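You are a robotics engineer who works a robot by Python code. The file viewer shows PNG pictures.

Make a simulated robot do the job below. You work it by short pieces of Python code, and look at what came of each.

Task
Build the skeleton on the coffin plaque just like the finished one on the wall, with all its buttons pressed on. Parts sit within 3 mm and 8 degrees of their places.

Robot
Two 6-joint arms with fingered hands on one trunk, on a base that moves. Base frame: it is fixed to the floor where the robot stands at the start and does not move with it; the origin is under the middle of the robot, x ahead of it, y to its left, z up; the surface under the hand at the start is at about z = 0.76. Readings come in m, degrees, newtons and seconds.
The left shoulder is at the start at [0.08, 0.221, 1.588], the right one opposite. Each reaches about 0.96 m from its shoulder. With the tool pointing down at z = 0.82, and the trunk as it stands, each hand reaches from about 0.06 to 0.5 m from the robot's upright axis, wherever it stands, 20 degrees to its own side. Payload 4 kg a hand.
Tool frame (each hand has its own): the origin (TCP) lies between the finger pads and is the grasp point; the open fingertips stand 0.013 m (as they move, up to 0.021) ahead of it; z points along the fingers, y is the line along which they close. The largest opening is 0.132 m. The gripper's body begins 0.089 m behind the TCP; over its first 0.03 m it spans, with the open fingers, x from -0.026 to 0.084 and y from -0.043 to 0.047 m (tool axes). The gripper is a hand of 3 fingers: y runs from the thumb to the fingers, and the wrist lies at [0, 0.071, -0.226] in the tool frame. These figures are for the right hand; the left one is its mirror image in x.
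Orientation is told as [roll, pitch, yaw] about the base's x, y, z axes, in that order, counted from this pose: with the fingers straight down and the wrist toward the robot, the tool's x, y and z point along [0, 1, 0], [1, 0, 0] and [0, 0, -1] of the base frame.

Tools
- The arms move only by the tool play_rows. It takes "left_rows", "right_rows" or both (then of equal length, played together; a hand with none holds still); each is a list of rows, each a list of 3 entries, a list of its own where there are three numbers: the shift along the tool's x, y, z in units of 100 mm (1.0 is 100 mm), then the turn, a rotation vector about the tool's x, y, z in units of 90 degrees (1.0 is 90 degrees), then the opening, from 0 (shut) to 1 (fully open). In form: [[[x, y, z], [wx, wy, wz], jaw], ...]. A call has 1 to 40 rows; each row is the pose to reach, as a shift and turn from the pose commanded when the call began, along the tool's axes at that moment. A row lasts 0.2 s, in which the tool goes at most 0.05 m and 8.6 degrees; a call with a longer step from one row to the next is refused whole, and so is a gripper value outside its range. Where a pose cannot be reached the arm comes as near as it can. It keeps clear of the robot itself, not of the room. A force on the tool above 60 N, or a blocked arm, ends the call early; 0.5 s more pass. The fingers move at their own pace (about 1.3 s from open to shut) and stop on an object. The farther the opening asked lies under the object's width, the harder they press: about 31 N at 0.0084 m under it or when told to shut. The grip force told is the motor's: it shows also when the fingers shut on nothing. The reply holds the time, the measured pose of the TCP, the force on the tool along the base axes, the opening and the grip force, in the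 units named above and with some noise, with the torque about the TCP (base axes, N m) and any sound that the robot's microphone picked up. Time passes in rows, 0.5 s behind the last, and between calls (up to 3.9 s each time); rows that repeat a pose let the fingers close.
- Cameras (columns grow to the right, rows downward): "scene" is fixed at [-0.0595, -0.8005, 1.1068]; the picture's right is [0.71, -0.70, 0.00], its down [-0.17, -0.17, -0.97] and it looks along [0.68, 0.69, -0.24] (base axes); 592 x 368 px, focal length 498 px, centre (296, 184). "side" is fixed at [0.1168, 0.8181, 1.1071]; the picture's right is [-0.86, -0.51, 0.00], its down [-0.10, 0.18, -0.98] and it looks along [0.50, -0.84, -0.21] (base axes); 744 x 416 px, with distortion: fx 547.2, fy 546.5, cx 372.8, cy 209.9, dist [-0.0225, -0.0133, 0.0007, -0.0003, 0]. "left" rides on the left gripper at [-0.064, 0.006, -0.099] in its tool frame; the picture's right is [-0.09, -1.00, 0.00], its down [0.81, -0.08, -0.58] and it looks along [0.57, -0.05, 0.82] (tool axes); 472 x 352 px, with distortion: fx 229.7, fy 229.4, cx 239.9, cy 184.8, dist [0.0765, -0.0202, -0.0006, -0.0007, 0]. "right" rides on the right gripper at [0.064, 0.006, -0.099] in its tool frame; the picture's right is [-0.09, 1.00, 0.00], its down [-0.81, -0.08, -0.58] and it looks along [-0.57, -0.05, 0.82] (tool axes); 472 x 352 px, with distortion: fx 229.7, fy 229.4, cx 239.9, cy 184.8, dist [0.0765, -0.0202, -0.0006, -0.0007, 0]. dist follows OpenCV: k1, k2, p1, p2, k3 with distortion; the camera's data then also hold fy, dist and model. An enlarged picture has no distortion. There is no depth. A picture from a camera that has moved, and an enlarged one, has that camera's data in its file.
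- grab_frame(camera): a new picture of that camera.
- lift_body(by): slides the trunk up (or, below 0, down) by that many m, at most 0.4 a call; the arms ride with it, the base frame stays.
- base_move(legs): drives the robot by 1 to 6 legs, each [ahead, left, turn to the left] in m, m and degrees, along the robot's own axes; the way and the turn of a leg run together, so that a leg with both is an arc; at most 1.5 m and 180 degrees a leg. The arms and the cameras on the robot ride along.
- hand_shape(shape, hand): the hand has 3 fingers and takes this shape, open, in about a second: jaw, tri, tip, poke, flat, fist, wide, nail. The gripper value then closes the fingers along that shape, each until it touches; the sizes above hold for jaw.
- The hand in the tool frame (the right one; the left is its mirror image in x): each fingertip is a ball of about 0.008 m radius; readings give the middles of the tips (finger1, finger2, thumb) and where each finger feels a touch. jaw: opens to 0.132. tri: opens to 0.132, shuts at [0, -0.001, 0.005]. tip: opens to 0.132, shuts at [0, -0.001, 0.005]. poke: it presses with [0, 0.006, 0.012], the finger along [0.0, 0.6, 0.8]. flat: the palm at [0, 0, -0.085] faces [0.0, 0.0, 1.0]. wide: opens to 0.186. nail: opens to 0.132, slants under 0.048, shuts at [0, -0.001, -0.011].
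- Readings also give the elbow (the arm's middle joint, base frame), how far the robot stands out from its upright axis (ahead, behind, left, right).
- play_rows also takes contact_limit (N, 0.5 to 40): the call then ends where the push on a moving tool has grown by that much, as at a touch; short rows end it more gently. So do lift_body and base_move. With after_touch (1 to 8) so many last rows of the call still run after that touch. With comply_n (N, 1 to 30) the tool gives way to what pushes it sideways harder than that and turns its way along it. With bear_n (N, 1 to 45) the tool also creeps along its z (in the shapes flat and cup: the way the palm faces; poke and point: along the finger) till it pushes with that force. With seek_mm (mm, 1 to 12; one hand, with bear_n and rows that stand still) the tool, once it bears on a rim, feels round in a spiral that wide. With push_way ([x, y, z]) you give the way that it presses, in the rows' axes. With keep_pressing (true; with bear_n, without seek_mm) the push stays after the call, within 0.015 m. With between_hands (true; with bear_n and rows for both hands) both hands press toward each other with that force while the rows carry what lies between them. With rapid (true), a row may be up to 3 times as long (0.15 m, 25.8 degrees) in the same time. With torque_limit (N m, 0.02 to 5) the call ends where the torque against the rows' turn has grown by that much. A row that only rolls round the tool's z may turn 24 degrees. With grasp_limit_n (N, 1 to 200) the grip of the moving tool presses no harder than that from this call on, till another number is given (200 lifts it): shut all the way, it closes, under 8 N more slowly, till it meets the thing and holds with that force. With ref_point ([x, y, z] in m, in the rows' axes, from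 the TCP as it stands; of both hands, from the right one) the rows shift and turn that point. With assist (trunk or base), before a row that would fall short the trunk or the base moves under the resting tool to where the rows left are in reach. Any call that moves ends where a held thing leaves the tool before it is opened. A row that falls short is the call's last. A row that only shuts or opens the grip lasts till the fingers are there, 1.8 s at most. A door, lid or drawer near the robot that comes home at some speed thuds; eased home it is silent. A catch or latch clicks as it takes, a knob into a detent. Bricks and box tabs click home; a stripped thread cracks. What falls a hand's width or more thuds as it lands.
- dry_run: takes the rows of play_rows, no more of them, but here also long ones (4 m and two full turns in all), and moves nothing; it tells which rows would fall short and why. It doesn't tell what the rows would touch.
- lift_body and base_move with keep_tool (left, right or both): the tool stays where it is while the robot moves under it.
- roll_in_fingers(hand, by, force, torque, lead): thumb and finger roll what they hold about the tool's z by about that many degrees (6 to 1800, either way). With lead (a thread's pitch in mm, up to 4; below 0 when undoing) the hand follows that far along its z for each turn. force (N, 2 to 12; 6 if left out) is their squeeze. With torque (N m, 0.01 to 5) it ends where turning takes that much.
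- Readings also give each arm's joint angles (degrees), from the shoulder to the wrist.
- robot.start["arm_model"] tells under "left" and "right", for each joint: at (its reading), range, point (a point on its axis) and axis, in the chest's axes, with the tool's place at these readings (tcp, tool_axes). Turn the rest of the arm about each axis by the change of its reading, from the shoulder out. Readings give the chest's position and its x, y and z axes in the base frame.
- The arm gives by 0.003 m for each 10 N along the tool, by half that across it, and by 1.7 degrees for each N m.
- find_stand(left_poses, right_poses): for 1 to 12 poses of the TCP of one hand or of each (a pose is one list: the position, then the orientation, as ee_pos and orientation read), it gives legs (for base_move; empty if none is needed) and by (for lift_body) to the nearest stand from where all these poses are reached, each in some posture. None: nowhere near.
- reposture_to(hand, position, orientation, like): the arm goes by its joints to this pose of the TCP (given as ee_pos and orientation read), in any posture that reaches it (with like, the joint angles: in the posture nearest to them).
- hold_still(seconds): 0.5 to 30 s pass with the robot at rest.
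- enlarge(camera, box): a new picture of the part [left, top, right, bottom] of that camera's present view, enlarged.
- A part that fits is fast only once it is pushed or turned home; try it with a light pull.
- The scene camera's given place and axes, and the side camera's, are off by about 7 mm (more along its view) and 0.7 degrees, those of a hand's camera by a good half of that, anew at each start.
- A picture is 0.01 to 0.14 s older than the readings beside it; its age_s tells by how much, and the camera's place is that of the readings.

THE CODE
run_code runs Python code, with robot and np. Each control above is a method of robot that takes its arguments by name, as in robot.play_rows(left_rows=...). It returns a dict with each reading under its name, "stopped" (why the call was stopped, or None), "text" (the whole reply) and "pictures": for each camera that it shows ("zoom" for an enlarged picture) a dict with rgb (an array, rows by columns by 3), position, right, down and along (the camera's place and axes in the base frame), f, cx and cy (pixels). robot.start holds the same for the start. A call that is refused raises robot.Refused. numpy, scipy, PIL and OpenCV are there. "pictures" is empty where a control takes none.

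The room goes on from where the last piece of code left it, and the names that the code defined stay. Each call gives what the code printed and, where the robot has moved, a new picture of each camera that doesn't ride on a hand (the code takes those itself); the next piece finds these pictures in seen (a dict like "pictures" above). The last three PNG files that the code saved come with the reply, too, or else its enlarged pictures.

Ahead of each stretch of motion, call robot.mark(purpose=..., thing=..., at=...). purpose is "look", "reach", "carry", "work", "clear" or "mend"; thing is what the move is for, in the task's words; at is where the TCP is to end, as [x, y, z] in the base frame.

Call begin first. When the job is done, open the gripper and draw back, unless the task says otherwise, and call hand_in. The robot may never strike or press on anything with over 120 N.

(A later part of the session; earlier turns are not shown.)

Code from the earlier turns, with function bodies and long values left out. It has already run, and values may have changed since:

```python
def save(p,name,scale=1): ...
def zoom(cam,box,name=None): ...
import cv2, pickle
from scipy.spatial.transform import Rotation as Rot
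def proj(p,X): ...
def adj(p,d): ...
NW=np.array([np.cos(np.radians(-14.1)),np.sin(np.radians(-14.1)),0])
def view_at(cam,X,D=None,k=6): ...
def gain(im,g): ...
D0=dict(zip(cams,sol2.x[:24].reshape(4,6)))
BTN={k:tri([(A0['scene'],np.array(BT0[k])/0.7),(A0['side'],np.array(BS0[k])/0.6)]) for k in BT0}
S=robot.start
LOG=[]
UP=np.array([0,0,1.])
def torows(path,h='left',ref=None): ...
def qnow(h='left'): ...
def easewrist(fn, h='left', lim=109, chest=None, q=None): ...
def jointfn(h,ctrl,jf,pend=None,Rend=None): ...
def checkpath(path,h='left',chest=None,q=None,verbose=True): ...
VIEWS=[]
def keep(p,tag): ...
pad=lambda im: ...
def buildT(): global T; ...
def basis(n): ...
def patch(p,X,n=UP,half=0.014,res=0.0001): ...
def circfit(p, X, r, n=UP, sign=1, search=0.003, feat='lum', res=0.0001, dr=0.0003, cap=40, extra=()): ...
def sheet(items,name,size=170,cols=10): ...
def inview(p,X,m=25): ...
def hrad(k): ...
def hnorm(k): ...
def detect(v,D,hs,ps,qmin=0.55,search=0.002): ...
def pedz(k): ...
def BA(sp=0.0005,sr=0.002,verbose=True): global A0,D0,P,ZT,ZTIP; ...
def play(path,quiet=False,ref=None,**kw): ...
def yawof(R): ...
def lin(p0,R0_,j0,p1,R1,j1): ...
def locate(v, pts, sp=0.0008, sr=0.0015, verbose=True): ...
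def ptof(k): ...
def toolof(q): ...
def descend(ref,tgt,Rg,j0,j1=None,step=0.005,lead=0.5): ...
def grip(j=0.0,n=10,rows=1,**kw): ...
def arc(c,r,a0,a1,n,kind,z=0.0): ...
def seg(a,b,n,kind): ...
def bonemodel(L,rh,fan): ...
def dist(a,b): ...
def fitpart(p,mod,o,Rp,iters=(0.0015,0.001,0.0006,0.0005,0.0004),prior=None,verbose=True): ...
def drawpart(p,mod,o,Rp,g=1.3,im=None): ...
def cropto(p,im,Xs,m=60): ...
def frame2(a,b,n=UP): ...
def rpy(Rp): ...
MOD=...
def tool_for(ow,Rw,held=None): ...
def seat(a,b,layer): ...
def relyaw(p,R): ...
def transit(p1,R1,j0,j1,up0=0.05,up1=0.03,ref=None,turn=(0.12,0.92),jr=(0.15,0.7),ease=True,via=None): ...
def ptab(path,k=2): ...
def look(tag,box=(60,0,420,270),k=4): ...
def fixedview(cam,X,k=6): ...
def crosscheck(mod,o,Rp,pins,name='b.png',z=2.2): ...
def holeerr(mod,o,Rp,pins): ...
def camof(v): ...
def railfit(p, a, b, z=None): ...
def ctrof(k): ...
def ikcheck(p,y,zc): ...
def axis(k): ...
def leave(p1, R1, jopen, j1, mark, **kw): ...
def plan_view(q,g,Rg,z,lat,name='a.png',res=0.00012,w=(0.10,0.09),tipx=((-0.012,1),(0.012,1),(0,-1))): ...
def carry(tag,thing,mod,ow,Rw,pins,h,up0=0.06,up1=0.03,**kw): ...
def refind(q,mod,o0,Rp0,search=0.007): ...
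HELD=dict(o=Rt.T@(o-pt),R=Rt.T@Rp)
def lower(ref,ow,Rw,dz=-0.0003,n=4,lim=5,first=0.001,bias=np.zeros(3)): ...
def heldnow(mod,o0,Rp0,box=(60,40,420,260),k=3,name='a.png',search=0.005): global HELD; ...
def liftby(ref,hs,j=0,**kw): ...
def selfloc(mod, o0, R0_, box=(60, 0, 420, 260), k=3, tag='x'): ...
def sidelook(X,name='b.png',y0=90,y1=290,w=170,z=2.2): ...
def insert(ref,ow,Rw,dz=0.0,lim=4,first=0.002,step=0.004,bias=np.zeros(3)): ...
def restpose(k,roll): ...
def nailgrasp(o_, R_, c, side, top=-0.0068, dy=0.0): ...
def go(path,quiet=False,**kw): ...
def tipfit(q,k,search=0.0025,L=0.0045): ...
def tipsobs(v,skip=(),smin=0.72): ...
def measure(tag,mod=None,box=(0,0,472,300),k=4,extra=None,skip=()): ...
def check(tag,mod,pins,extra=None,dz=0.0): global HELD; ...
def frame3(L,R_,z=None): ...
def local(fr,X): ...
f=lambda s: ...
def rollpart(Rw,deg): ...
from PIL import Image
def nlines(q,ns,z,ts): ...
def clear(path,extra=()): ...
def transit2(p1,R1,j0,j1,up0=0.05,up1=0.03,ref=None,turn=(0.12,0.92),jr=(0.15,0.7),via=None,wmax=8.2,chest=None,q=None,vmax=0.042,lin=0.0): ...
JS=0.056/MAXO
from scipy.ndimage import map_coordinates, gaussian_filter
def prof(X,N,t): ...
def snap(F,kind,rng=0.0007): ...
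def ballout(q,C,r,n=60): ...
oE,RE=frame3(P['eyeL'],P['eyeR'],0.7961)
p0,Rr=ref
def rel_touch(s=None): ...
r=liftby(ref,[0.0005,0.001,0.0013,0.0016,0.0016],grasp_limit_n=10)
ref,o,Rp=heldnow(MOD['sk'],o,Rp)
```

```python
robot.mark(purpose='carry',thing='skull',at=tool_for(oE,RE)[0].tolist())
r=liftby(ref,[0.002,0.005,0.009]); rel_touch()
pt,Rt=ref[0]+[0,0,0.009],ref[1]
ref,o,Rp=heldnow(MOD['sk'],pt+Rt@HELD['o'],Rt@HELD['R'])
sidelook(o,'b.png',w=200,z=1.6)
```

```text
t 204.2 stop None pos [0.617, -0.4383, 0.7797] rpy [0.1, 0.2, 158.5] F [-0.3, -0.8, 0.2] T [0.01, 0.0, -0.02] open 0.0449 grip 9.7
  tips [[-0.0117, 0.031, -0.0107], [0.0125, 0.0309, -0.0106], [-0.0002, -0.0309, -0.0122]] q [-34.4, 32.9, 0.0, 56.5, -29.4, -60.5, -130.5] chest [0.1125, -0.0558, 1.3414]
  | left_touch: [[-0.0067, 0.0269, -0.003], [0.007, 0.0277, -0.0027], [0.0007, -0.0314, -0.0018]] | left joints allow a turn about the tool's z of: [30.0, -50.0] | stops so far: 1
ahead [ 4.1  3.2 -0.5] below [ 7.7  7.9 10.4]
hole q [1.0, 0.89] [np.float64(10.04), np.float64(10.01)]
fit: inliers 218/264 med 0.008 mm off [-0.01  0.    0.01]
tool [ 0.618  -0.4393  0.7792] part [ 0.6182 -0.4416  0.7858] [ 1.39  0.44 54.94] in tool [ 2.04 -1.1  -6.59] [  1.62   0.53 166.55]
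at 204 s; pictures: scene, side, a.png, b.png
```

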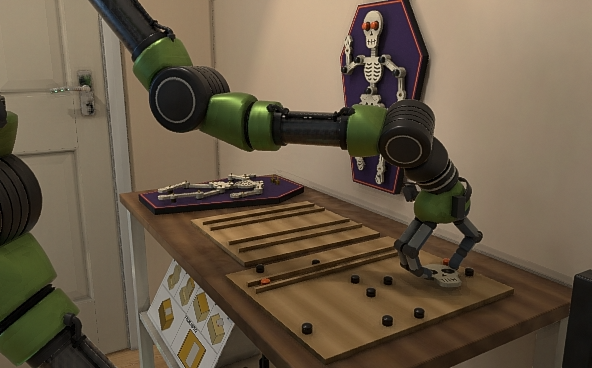

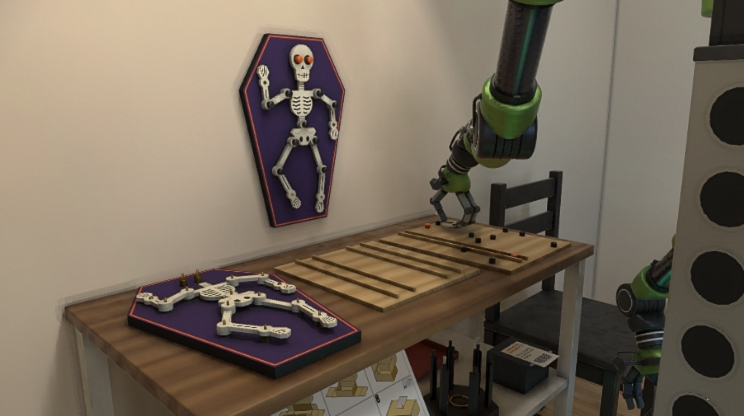

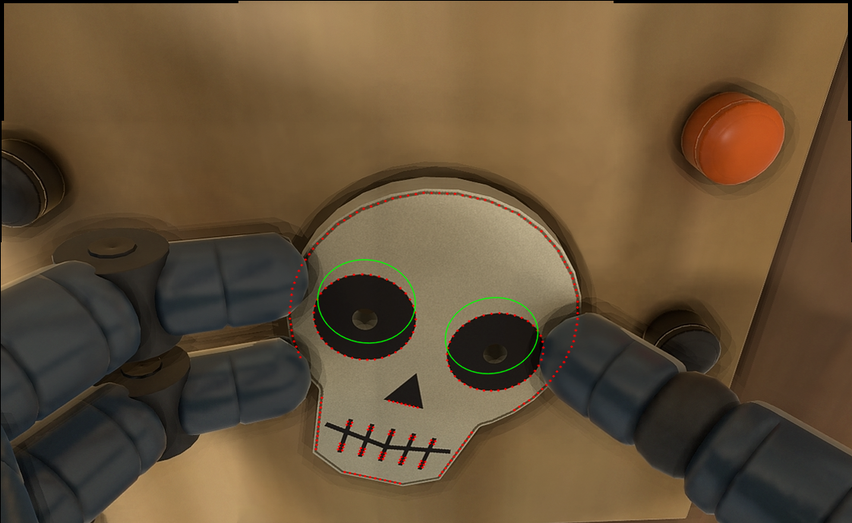

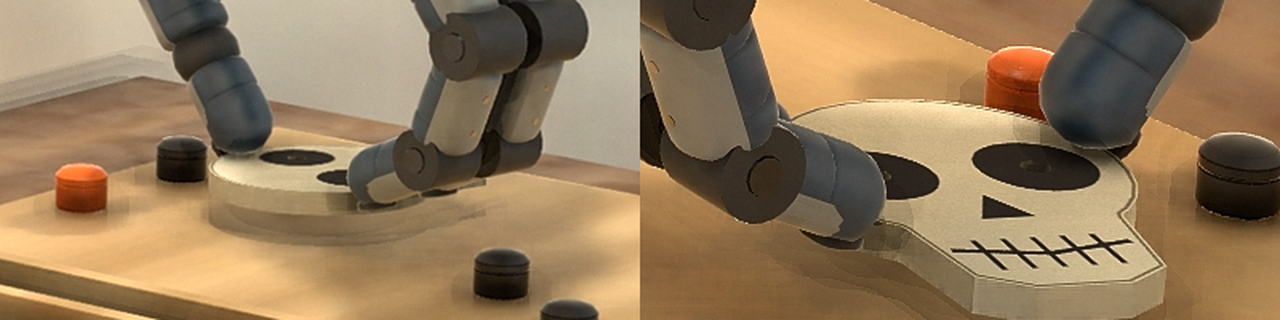

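```python
ref,o,Rp=heldnow(MOD['sk'],o,Rp)
p1,R1=tool_for(oE+[0,0,0.020]-0.005*NW,RE)
ex=[(HELD['o']+HELD['R']@np.array([0.002+0.029*np.cos(a),0.029*np.sin(a),-0.006]),0) for a in np.radians(np.arange(0,360,45))]+[(HELD['o']+HELD['R']@np.array([-0.045,y,-0.006]),0) for y in (-0.016,0.016)]
for up0,tn in ((0.065,(0.1,0.9)),(0.065,(0.08,0.85)),(0.075,(0.1,0.9))):
    path=transit2(p1,R1,0,0,up0=up0,up1=0.035,wmax=9.8,turn=tn); checkpath(path); clear(path,ex)
path=transit2(p1,R1,0,0,up0=0.07,up1=0.035,wmax=9.8,turn=(0.1,0.9)); checkpath(path); clear(path,ex); ptab(path,2)
print(robot.dry_run(left_rows=torows(path))['text'][:300])
```

```text
hole q [1.0, 0.9] [np.float64(9.99), np.float64(10.0)]
fit: inliers 218/264 med 0.008 mm off [-0.01  0.    0.02]
tool [ 0.618  -0.4393  0.7792] part [ 0.6182 -0.4416  0.7858] [ 1.39  0.44 54.94] in tool [ 2.04 -1.1  -6.58] [  1.62   0.53 166.55]
rows 36 ikerr 0.0000 margins [ 62.  70.  40. 121.   5.  38.] maxstep [3. 5. 9. 5. 6. 7.] end [  45.   35.   58.   41. -104.   79.]
wall gap 15 mm at row 35 low z [776, 812, 820, 823, 823, 815, 808, 805, 807, 813, 820, 813] lean [0, 0, 1, 5, 19, 32, 40, 43, 41, 32, 18, 2]
rows 36 ikerr 0.0000 margins [ 62.  70.  40. 122.   4.  40.] maxstep [3. 5. 9. 5. 6. 7.] end [  45.   35.   58.   41. -104.   79.]
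wall gap 15 mm at row 35 low z [777, 810, 818, 822, 820, 812, 806, 806, 810, 817, 823, 813] lean [0, 0, 1, 7, 22, 34, 41, 43, 39, 29, 14, 2]
rows 36 ikerr 0.0000 margins [ 62.  70.  38. 121.   5.  37.] maxstep [3. 5. 9. 5. 7. 8.] end [  45.   35.   58.   41. -104.   79.]
wall gap 15 mm at row 35 low z [777, 819, 828, 832, 832, 824, 817, 814, 816, 822, 827, 817] lean [0, 0, 1, 6, 21, 34, 42, 45, 42, 33, 18, 2]
rows 36 ikerr 0.0000 margins [ 62.  70.  39. 121.   5.  37.] maxstep [3. 5. 9. 5. 6. 7.] end [  45.   35.   58.   41. -104.   79.]
wall gap 15 mm at row 35 low z [777, 816, 824, 827, 827, 820, 812, 809, 812, 818, 824, 815] lean [0, 0, 1, 6, 20, 33, 41, 44, 41, 33, 18, 2]
[[617, -438, 791, 0, 0, 158], [628, -408, 825, 0, 0, 168], [642, -369, 834, 0, 0, -173], [657, -329, 838, 0, 1, -154], [673, -285, 842, 3, 1, -135], [691, -237, 844, 10, -1, -117], [708, -190, 845, 19, -7, -102], [723, -148, 846, 24, -17, -87], [736, -111, 846, 24, -28, -71], [748, -78, 846, 19, -37, -52], [760, -47, 846, 7, -43, -29], [771, -17, 846, -7, -43, -3], [782, 14, 846, -19, -37, 21], [794, 46, 845, -24, -28, 40], [806, 80, 844, -23, -17, 55], [820, 119, 841, -17, -7, 69], [836, 164, 836, -5, 0, 82], [849, 199, 816, 0, 2, 89], [849, 199, 809, 0, 2, 89]]
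every row is in reach
left fingertips at the last pose, as now bent (base frame): [[0.86, 0.23, 0.819], [0.836, 0.23, 0.819], [0.848, 0.168, 0.822]]
at 204 s; pictures: scene, side, a.png
```

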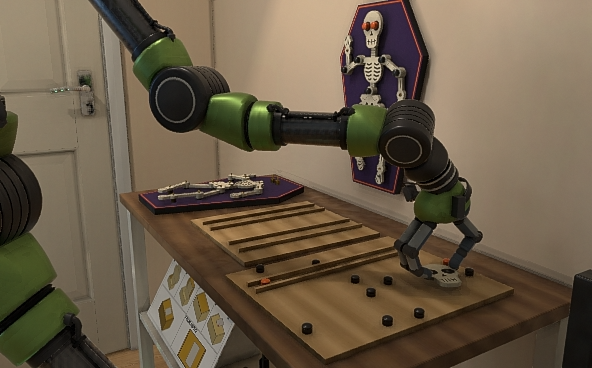

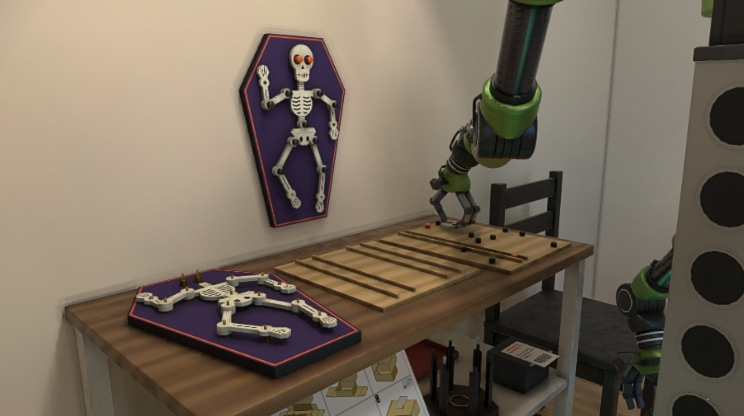

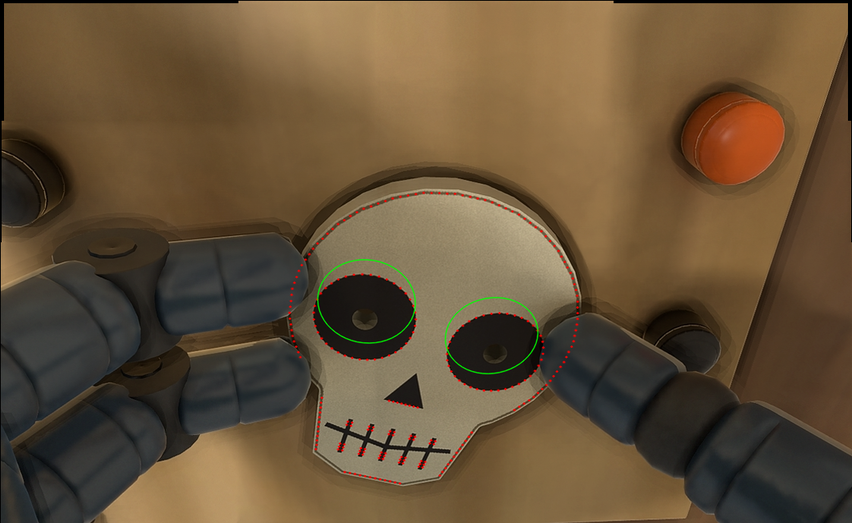

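```python
robot.mark(purpose='carry',thing='skull',at=tool_for(oE,RE)[0].tolist())
r=play(path,rapid=True); rel_touch()
def check_sk(tag):
    global HELD
    v,q,ref=measure(tag,None,box=(0,0,472,352),skip=['eyeL','eyeR']); pt,Rt=ref
    o,Rp=refind(q,MOD['sk'],pt+Rt@HELD['o'],Rt@HELD['R'],search=0.005)
    new=dict(o=Rt.T@(o-pt),R=Rt.T@Rp); print('slip mm',np.round((new['o']-HELD['o'])*1000,2),'deg',np.round(np.degrees(Rot.from_matrix(new['R']@HELD['R'].T).as_rotvec()),2)); HELD=new
    print('tool',pt,'part',o,rpy(Rp),'in tool',np.round(HELD['o']*1000,1))
    holeerr(MOD['sk'],o,Rp,['eyeL','eyeR']); crosscheck(dict(MOD['sk'],rh=0.0025),o,Rp,['eyeL','eyeR'],z=2.2); save(drawpart(q,MOD['sk'],o,Rp),'a.png',0.6)
    return v,q,ref,o,Rp
v,q,ref,o,Rp=check_sk('sk4')
```

```text
t 212.6 stop None pos [0.8471, 0.1983, 0.8087] rpy [0.2, 1.4, 89.6] F [0.3, 0.4, 0.5] T [-0.02, 0.0, -0.03] open 0.0438 grip 10.0
  tips [[-0.012, 0.0299, -0.0099], [0.0118, 0.0322, -0.0099], [-0.0002, -0.0309, -0.0122]] q [45.6, 34.3, 0.0, 59.0, 40.7, -104.1, 78.9] chest [0.1129, -0.0524, 1.3417]
  | left_touch: [[-0.0073, 0.0271, -0.0023], [0.0073, 0.0268, -0.002], [0.0019, -0.0305, -0.0015]] | left joints allow a turn about the tool's z of: [20.0, -90.0] | stops so far: 1
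ahead [2.8 5.4 0.4] below [ 7.6  7.9 10.7]
[] tips ['elR', 'hipL', 'hipR', 'shL', 'shR', 'waist']
locate n 6 dpos [-0.15 -0.95 -0.47] drot [0.06 0.07 0.07] res px [0.7 0.5 0.7 0.2 0.2 0.5]
hole q [0.99, 0.82] [np.float64(9.9), np.float64(9.94)]
fit: inliers 224/264 med 0.008 mm off [-0.    0.    0.02]
slip mm [0.18 0.26 0.66] deg [ 0.7  -0.25  0.27]
tool [0.8479 0.1981 0.8083] part [0.8457 0.1974 0.8143] [ -0.44  -0.04 -14.15] in tool [ 2.2 -0.8 -5.9]
hole-pin mm {'eyeL': [-6.41, 0.52, 9.39], 'eyeR': [-6.46, 0.54, 9.51]}
at 213 s; pictures: scene, side, b.png, a.png
```

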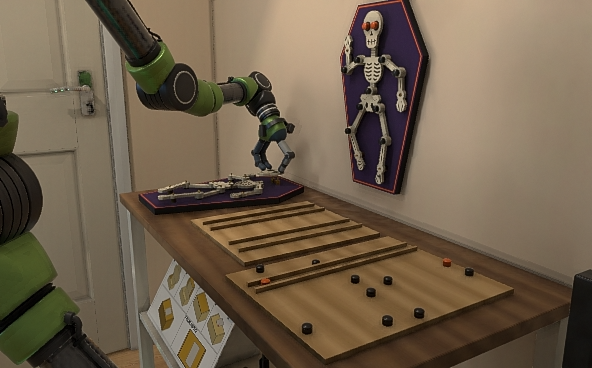

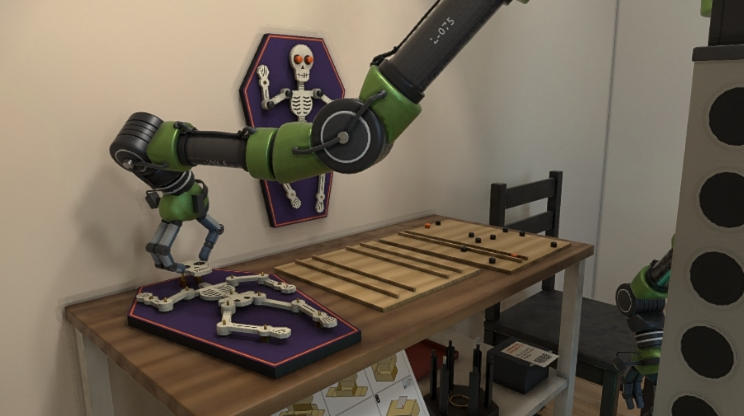

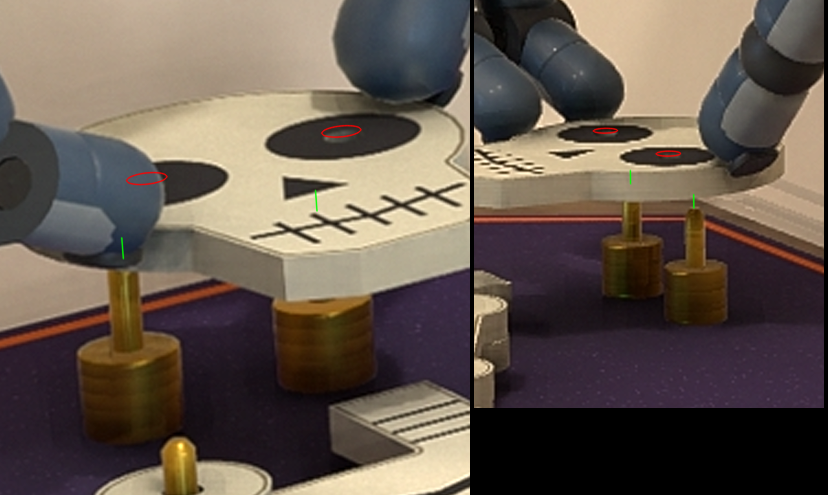

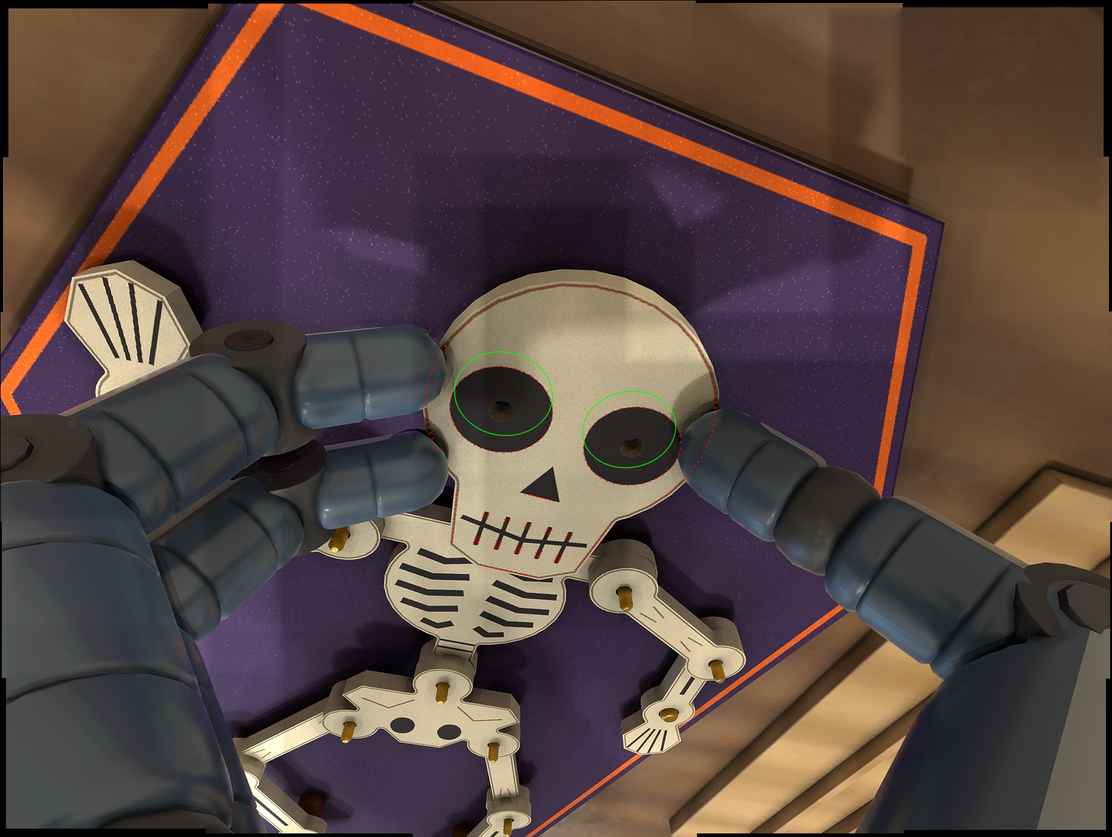

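```python
p1,R1=tool_for(oE+[0,0,0.0005],RE); z0=ref[0][2]
path=[(np.r_[(ref[0]*0.3+p1*0.7)[:2],z0-0.0003],R1,0),(np.r_[p1[:2],z0-0.001],R1,0)]+[(np.r_[p1[:2],z],R1,0) for z in np.linspace(z0-0.001,p1[2],6)[1:]]
r=play(path,ref=ref,contact_limit=3); rel_touch()
v,q,ref,o,Rp=check_sk('sk5')
```

```text
t 214.5 stop None pos [0.8554, 0.198, 0.7922] rpy [-0.2, 1.2, 89.6] F [0.0, 0.3, -1.4] T [-0.02, 0.02, 0.01] open 0.0438 grip 10.6
  tips [[-0.0125, 0.0308, -0.0096], [0.0118, 0.0322, -0.0099], [-0.0002, -0.0309, -0.0122]] q [45.3, 35.7, 0.0, 53.7, 39.9, -100.6, 76.4] chest [0.1129, -0.0524, 1.3417]
  | left_touch: [[-0.0075, 0.027, -0.0024], [0.0074, 0.0278, -0.0016], [0.0021, -0.0299, -0.0021]] | left joints allow a turn about the tool's z of: [250.0, -90.0] | stops so far: 1
ahead [3.8 4.4 1. ] below [ 7.2  8.3 10.1]
[] tips ['elR', 'hipL', 'shL', 'shR', 'waist']
locate n 5 dpos [-0.1   0.82  0.27] drot [ 0.07 -0.03 -0.05] res px [1.4 0.3 0.2 1.6 0.3]
hole q [0.99, 0.88] [np.float64(9.99), np.float64(10.01)]
fit: inliers 226/264 med 0.008 mm off [-0.    0.    0.01]
slip mm [ 0.    0.12 -0.  ] deg [ 0.18 -0.03  0.03]
tool [0.8545 0.1972 0.7913] part [0.8523 0.1967 0.7973] [ -0.46  -0.27 -14.14] in tool [ 2.2 -0.7 -5.9]
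hole-pin mm {'eyeL': [0.13, -0.22, -7.63], 'eyeR': [0.09, -0.21, -7.49]}
at 215 s; pictures: scene, side, b.png, a.png
```

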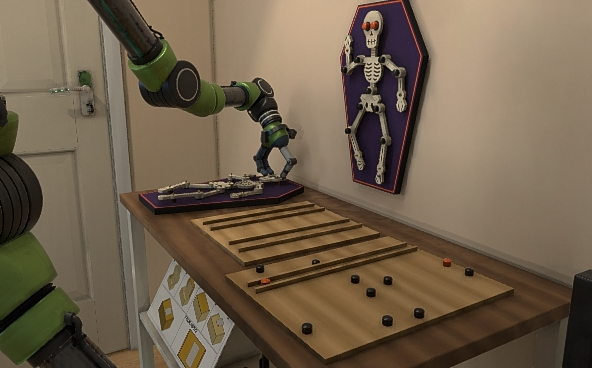

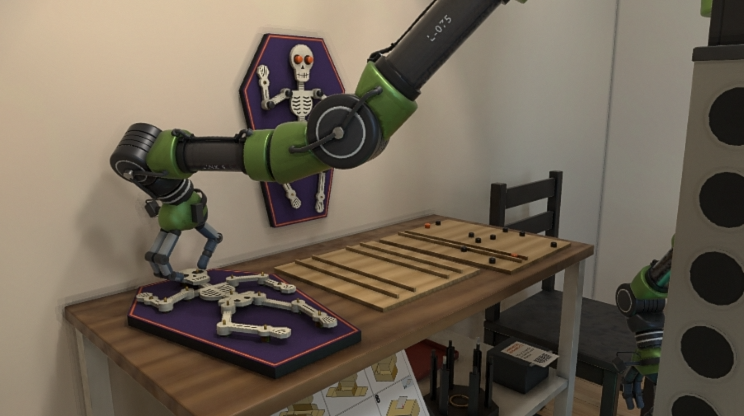

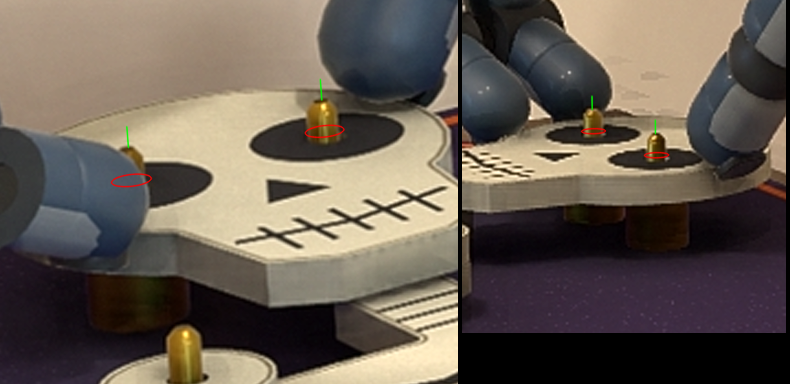

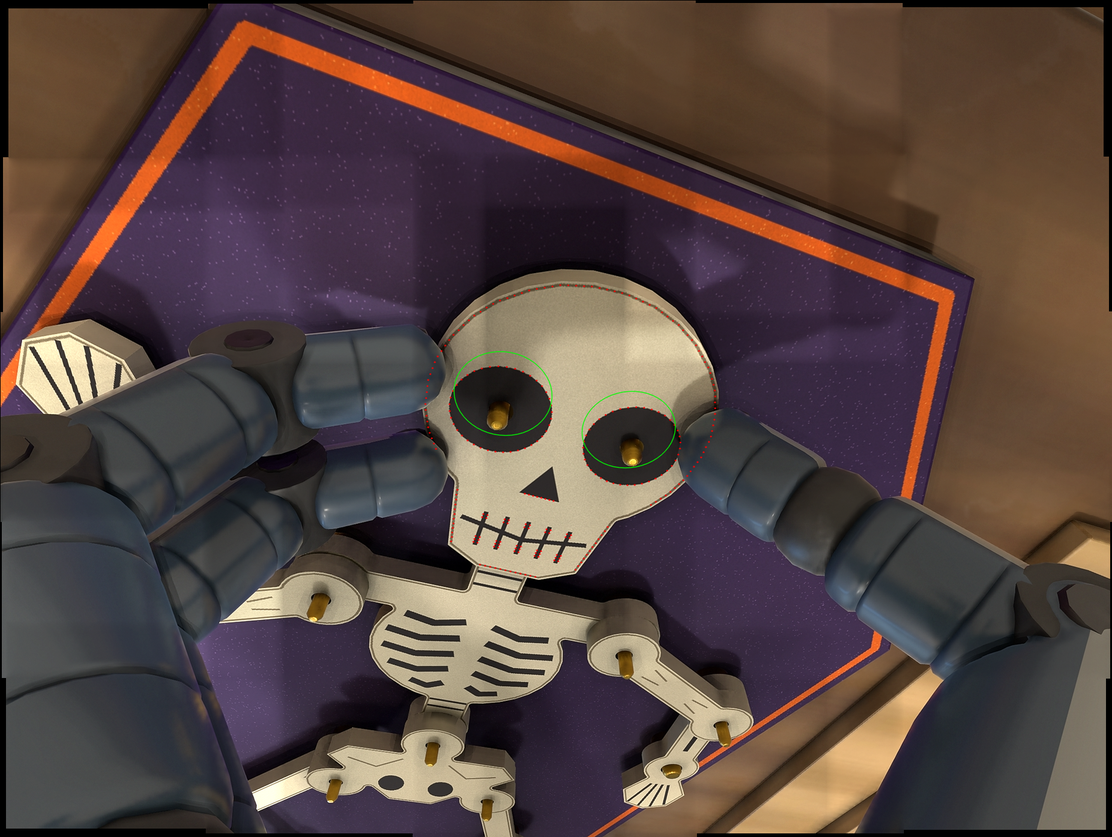

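```python
ims=[]
for cam,box in (('scene',[335,10,434,71]),('scene',[335,85,434,146])):
    p=zoom(cam,box); ims.append(cv2.resize(gain(p['rgb'],1.6),None,fx=2,fy=2,interpolation=cv2.INTER_CUBIC))
save(np.vstack(ims),'a.png')
qv=view_at('scene',(BTN['o1']+BTN['b2'])/2); save(gain(qv['rgb'],1.8),'b.png',2)
```

```text
at 215 s; pictures: a.png, b.png
```

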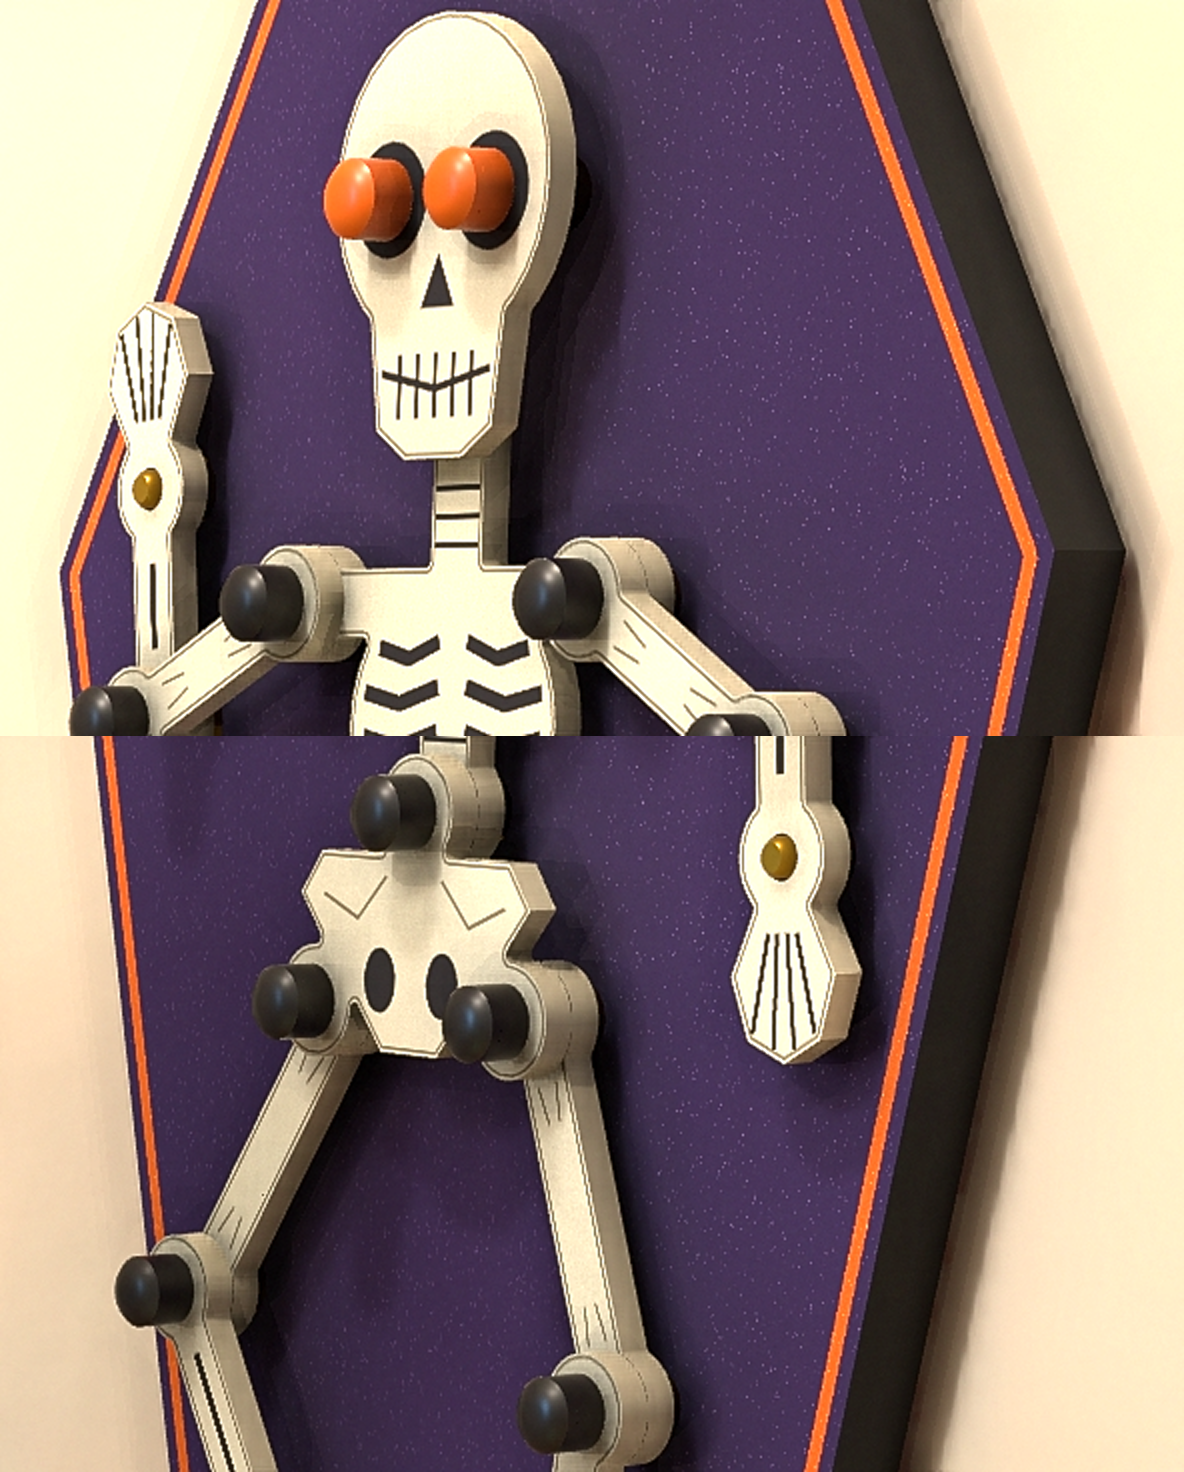

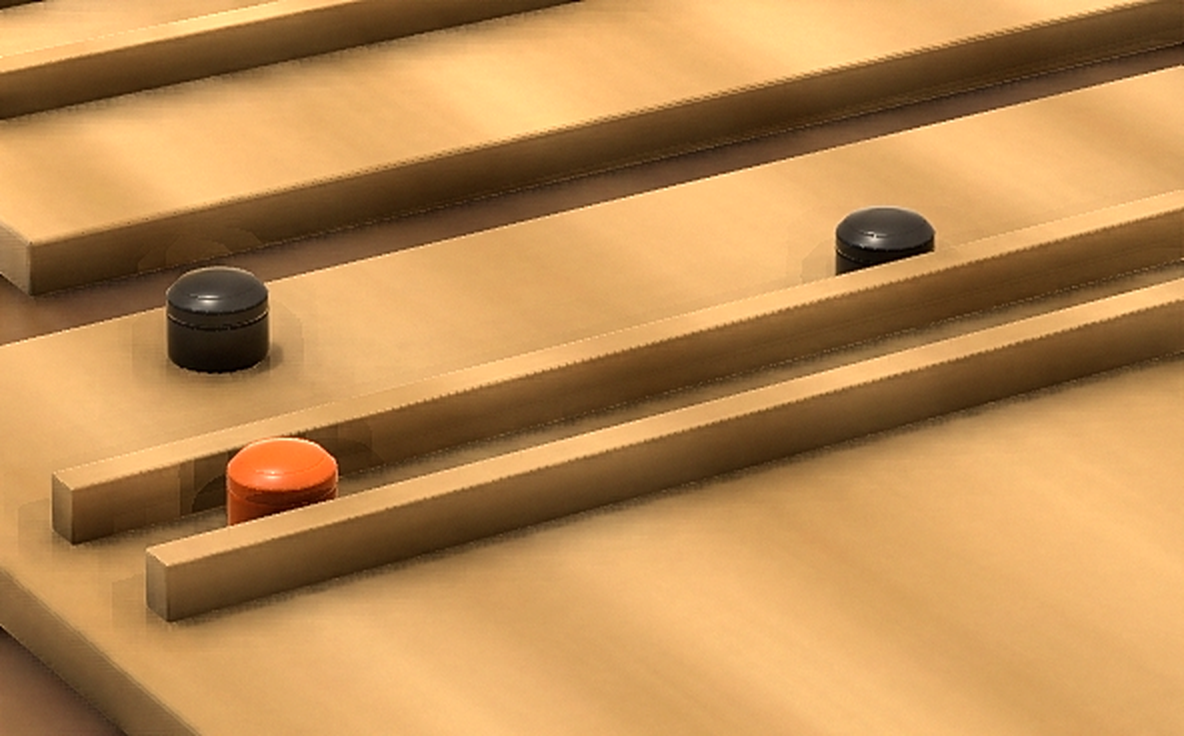

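```python
from scipy.optimize import least_squares
ZTRAY=0.7697
BPROF=[(0.007,0.0),(0.007,0.0093),(0.006,0.0105),(0.0045,0.0113),(0.0025,0.0118),(0.0,0.012)]
def bhull(q,B,ax=UP,prof=None,n=120):
    prof=prof or BPROF; a=np.cross(ax,[1,0.1,0]); a/=np.linalg.norm(a); b=np.cross(ax,a); t=np.linspace(0,2*np.pi,96,endpoint=False); C=np.cos(t)[:,None]*a+np.sin(t)[:,None]*b
    pts=np.vstack([B+ax*h+r*C for r,h in prof]); uv=proj(q,pts); i=cv2.convexHull(uv.astype(np.float32),returnPoints=False).ravel(); H=uv[i]; X=pts[i]
    H2=np.r_[H,H[:1]]; X2=np.r_[X,X[:1]]; L=np.r_[0,np.cumsum(np.linalg.norm(np.diff(H2,axis=0),axis=1))]; s=np.linspace(0,L[-1],n,endpoint=False)
    U=np.c_[[np.interp(s,L,H2[:,k]) for k in range(2)]].T; X3=np.c_[[np.interp(s,L,X2[:,k]) for k in range(3)]].T
    T=np.roll(U,-1,0)-np.roll(U,1,0); N=np.c_[T[:,1],-T[:,0]]; N/=np.linalg.norm(N,axis=1,keepdims=True); N*=np.sign(((U-U.mean(0))*N).sum(1))[:,None]
    return U,N,X3
def bfeat(q,col):
    f=gaussian_filter(q['rgb'].astype(np.float32),(0.8,0.8,0))
    if col=='o': return -(f[...,0]-f[...,1])/(f.sum(-1)+20)*3      # low inside
    return np.log(f.mean(-1)+8)*0.5+(f[...,0]-f[...,2])/(f.sum(-1)+20)*1.5
def btnfit(q,B,col='b',search=0.005,free='xy',ax=UP,mask=None,g=None,verbose=True):
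    g=bfeat(q,col) if g is None else g; B=B.copy(); ppm=q['f']/((B-q['position'])@q['along'])/1000
    smp=lambda uv:map_coordinates(g,[uv[...,1],uv[...,0]],order=1,mode='nearest')
    if search:
        U,N,X=bhull(q,B,ax); o_=np.arange(-search,search+1e-9,0.00025); ox,oy=np.meshgrid(o_,o_); D=np.c_[ox.ravel(),oy.ravel(),0*ox.ravel()]
        UU=proj(q,X[None]+D[:,None]); w=1 if mask is None else mask(U)
        sc=(np.clip(smp(UU+N*0.35*ppm)-smp(UU-N*0.35*ppm),0,0.25)*w).mean(1); B=B+D[sc.argmax()]
    for rng in (0.7,0.5,0.35):
        U,N,X=bhull(q,B,ax); t=np.arange(-rng-0.15,rng+0.151,0.03); pr=smp(U[:,None]+N[:,None]*t[None,:,None]*ppm); e=pr[:,10:]-pr[:,:-10]; tt=t[5:-5]
        k=e.argmax(1); w=e.max(1); ww=np.clip(e-0.6*w[:,None],0,None); d=(ww*tt).sum(1)/np.maximum(ww.sum(1),1e-9); ok=(w>0.06)&(k>0)&(k<len(tt)-1)
        if mask is not None: ok&=mask(U)>0
        Y=(U+N*d[:,None]*ppm)[ok]; nf=2 if free=='xy' else 3
        f=lambda x:(((proj(q,X[ok]+np.r_[x,0][:3])-Y)*N[ok]).sum(1))/ppm/0.06
        s=least_squares(f,np.zeros(nf),loss='cauchy',x_scale=1e-3); B=B+np.r_[s.x,0][:3]
    U,N,X=bhull(q,B,ax); res=dict(B=B,n=int((np.abs(s.fun)<2).sum()),med=float(np.median(np.abs(s.fun))*0.06),U=U,Y=Y,ppm=ppm,r=s.fun*0.06,h=((X[ok]-B)@ax))
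    if verbose: print('btn',B,'inl %d/120 med %.3f'%(res['n'],res['med']))
    return res
def btnvis(q,res,size=420,g=2.2,m=4):
    U=res['U']; c=U.mean(0); h=np.abs(U-c).max()+m*res['ppm']; s=size/(2*h); M=np.array([[s,0,size/2-s*c[0]],[0,s,size/2-s*c[1]]])
    im=gain(cv2.warpAffine(q['rgb'],M,(size,size),flags=cv2.INTER_CUBIC),g)
    for u in U[::2]: cv2.circle(im,tuple(np.round((u*s+M[:,2])*16).astype(int)),16,(0,255,0),-1,cv2.LINE_AA,4)
    return im
ims=[]
for b in ('b9','b8','b7','b5','b3','b1'):
    qv=view_at('scene',BTN[b]); r_=btnfit(qv,np.r_[BTN[b][:2],ZTRAY],'b',0.003); ims.append(btnvis(qv,r_))
    print({round(h*1000):round(float(np.median(r_['r'][np.abs(r_['h']-h)<0.0005])),2) for h in (0,0.004,0.009,0.0105,0.0113) if (np.abs(r_['h']-h)<0.0005).any()})
save(np.vstack([np.hstack(ims[:3]),np.hstack(ims[3:])]),'a.png')
```

```text
btn [ 0.3572 -0.404   0.7697] inl 48/120 med 0.091
{0: -0.04, 4: 0.17, 9: 0.14, 10: -0.01}
btn [ 0.4454 -0.4644  0.7697] inl 42/120 med 0.100
{0: -0.13, 4: 0.18, 9: 0.14, 10: -0.0, 11: -0.02}
btn [ 0.4925 -0.4825  0.7697] inl 45/120 med 0.064
{0: -0.08, 4: 0.14, 9: 0.13, 10: 0.01, 11: -0.01}
btn [ 0.4989 -0.3973  0.7697] inl 45/120 med 0.061
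{0: 0.02, 4: -0.0, 9: 0.11}
btn [ 0.5171 -0.3538  0.7697] inl 53/120 med 0.052
{0: 0.01, 4: 0.05, 9: 0.08, 10: -0.03, 11: 0.0}
btn [ 0.4388 -0.2194  0.7697] inl 55/120 med 0.036
{0: 0.02, 4: 0.02, 9: -0.04, 10: 0.07, 11: -0.02}
at 215 s; pictures: a.png
```

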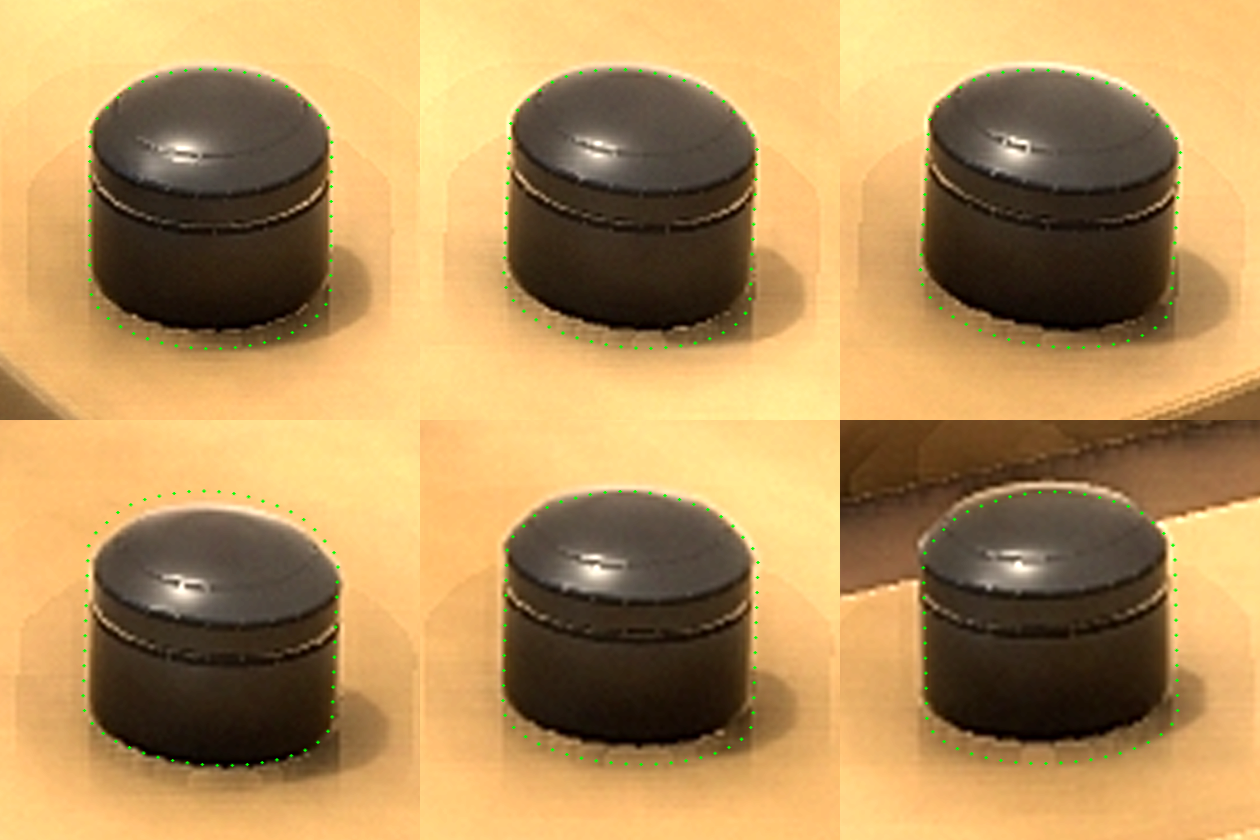

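```python
BPROF=[(0.0065,0.0),(0.007,0.0005),(0.007,0.0088),(0.0052,0.0101),(0.003,0.0107),(0.0,0.011)]
ims=[]
for b in ('b9','b8','b5','b1'):
    qv=view_at('scene',BTN[b]); r_=btnfit(qv,np.r_[BTN[b][:2],ZTRAY],'b',0.003); ims.append(btnvis(qv,r_))
```

```text
btn [ 0.3582 -0.4028  0.7697] inl 77/120 med 0.049
btn [ 0.4467 -0.4633  0.7697] inl 84/120 med 0.059
btn [ 0.4987 -0.3981  0.7697] inl 84/120 med 0.049
btn [ 0.4402 -0.2177  0.7697] inl 53/120 med 0.070
at 215 s; pictures: 1519_zoom.png, 1520_zoom.png, 1521_zoom.png
```

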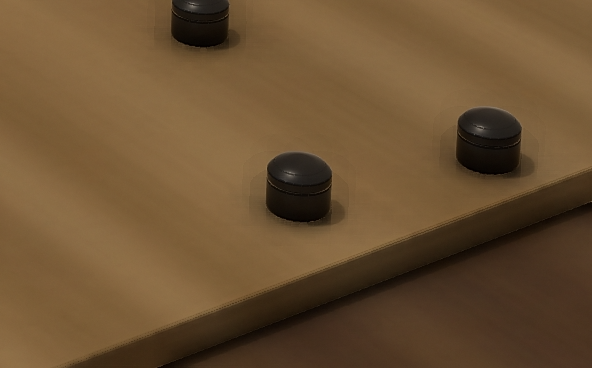

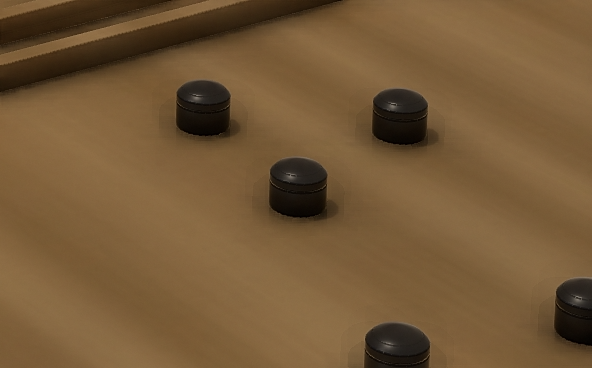

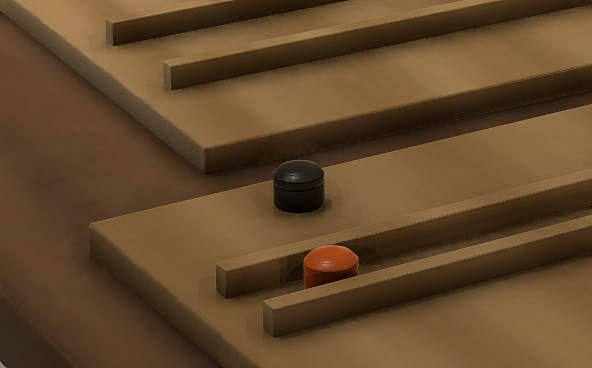

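```python
vv=[x for x in VIEWS if x['tag']=='sk2'][-1]; qq=adj(vv,D0['left'])
for b in ('b4','o2'):
    r_=btnfit(qq,np.r_[BTN[b][:2],ZTRAY],b[0],0.004); ims.append(btnvis(qq,r_)); r2=btnfit(qq,r_['B'],b[0],0,free='xyz')
save(np.vstack([np.hstack(ims[:3]),np.hstack(ims[3:])]),'a.png')
BT={}
for b in BTN:
    qv=view_at('scene',BTN[b]); print(b,end=' '); r_=btnfit(qv,np.r_[BTN[b][:2],ZTRAY],b[0],0.003); BT[b]=r_['B'] if np.linalg.norm((r_['B']-BTN[b])[:2])<0.003 else np.r_[BTN[b][:2],ZTRAY]
```

```text
btn [ 0.5514 -0.3927  0.7697] inl 38/120 med 0.108
btn [ 0.548  -0.3934  0.7652] inl 89/120 med 0.028
btn [ 0.6796 -0.4218  0.7697] inl 51/120 med 0.051
btn [ 0.6806 -0.4226  0.7669] inl 103/120 med 0.028
b1 btn [ 0.4402 -0.2176  0.7697] inl 57/120 med 0.080
b2 btn [ 0.5209 -0.2667  0.7697] inl 46/120 med 0.050
o1 btn [ 0.4089 -0.2653  0.7697] inl 48/120 med 0.064
b3 btn [ 0.5187 -0.3526  0.7697] inl 81/120 med 0.044
b4 btn [ 0.5504 -0.3917  0.7697] inl 89/120 med 0.057
b5 btn [ 0.4987 -0.3981  0.7697] inl 84/120 med 0.052
o2 btn [ 0.679  -0.4205  0.7697] inl 69/120 med 0.070
b6 btn [ 0.6696 -0.4654  0.7697] inl 66/120 med 0.061
b7 btn [ 0.4941 -0.4818  0.7697] inl 84/120 med 0.045
b8 btn [ 0.4467 -0.4633  0.7697] inl 85/120 med 0.054
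b9 btn [ 0.3582 -0.4028  0.7697] inl 77/120 med 0.042
at 215 s; pictures: a.png
```

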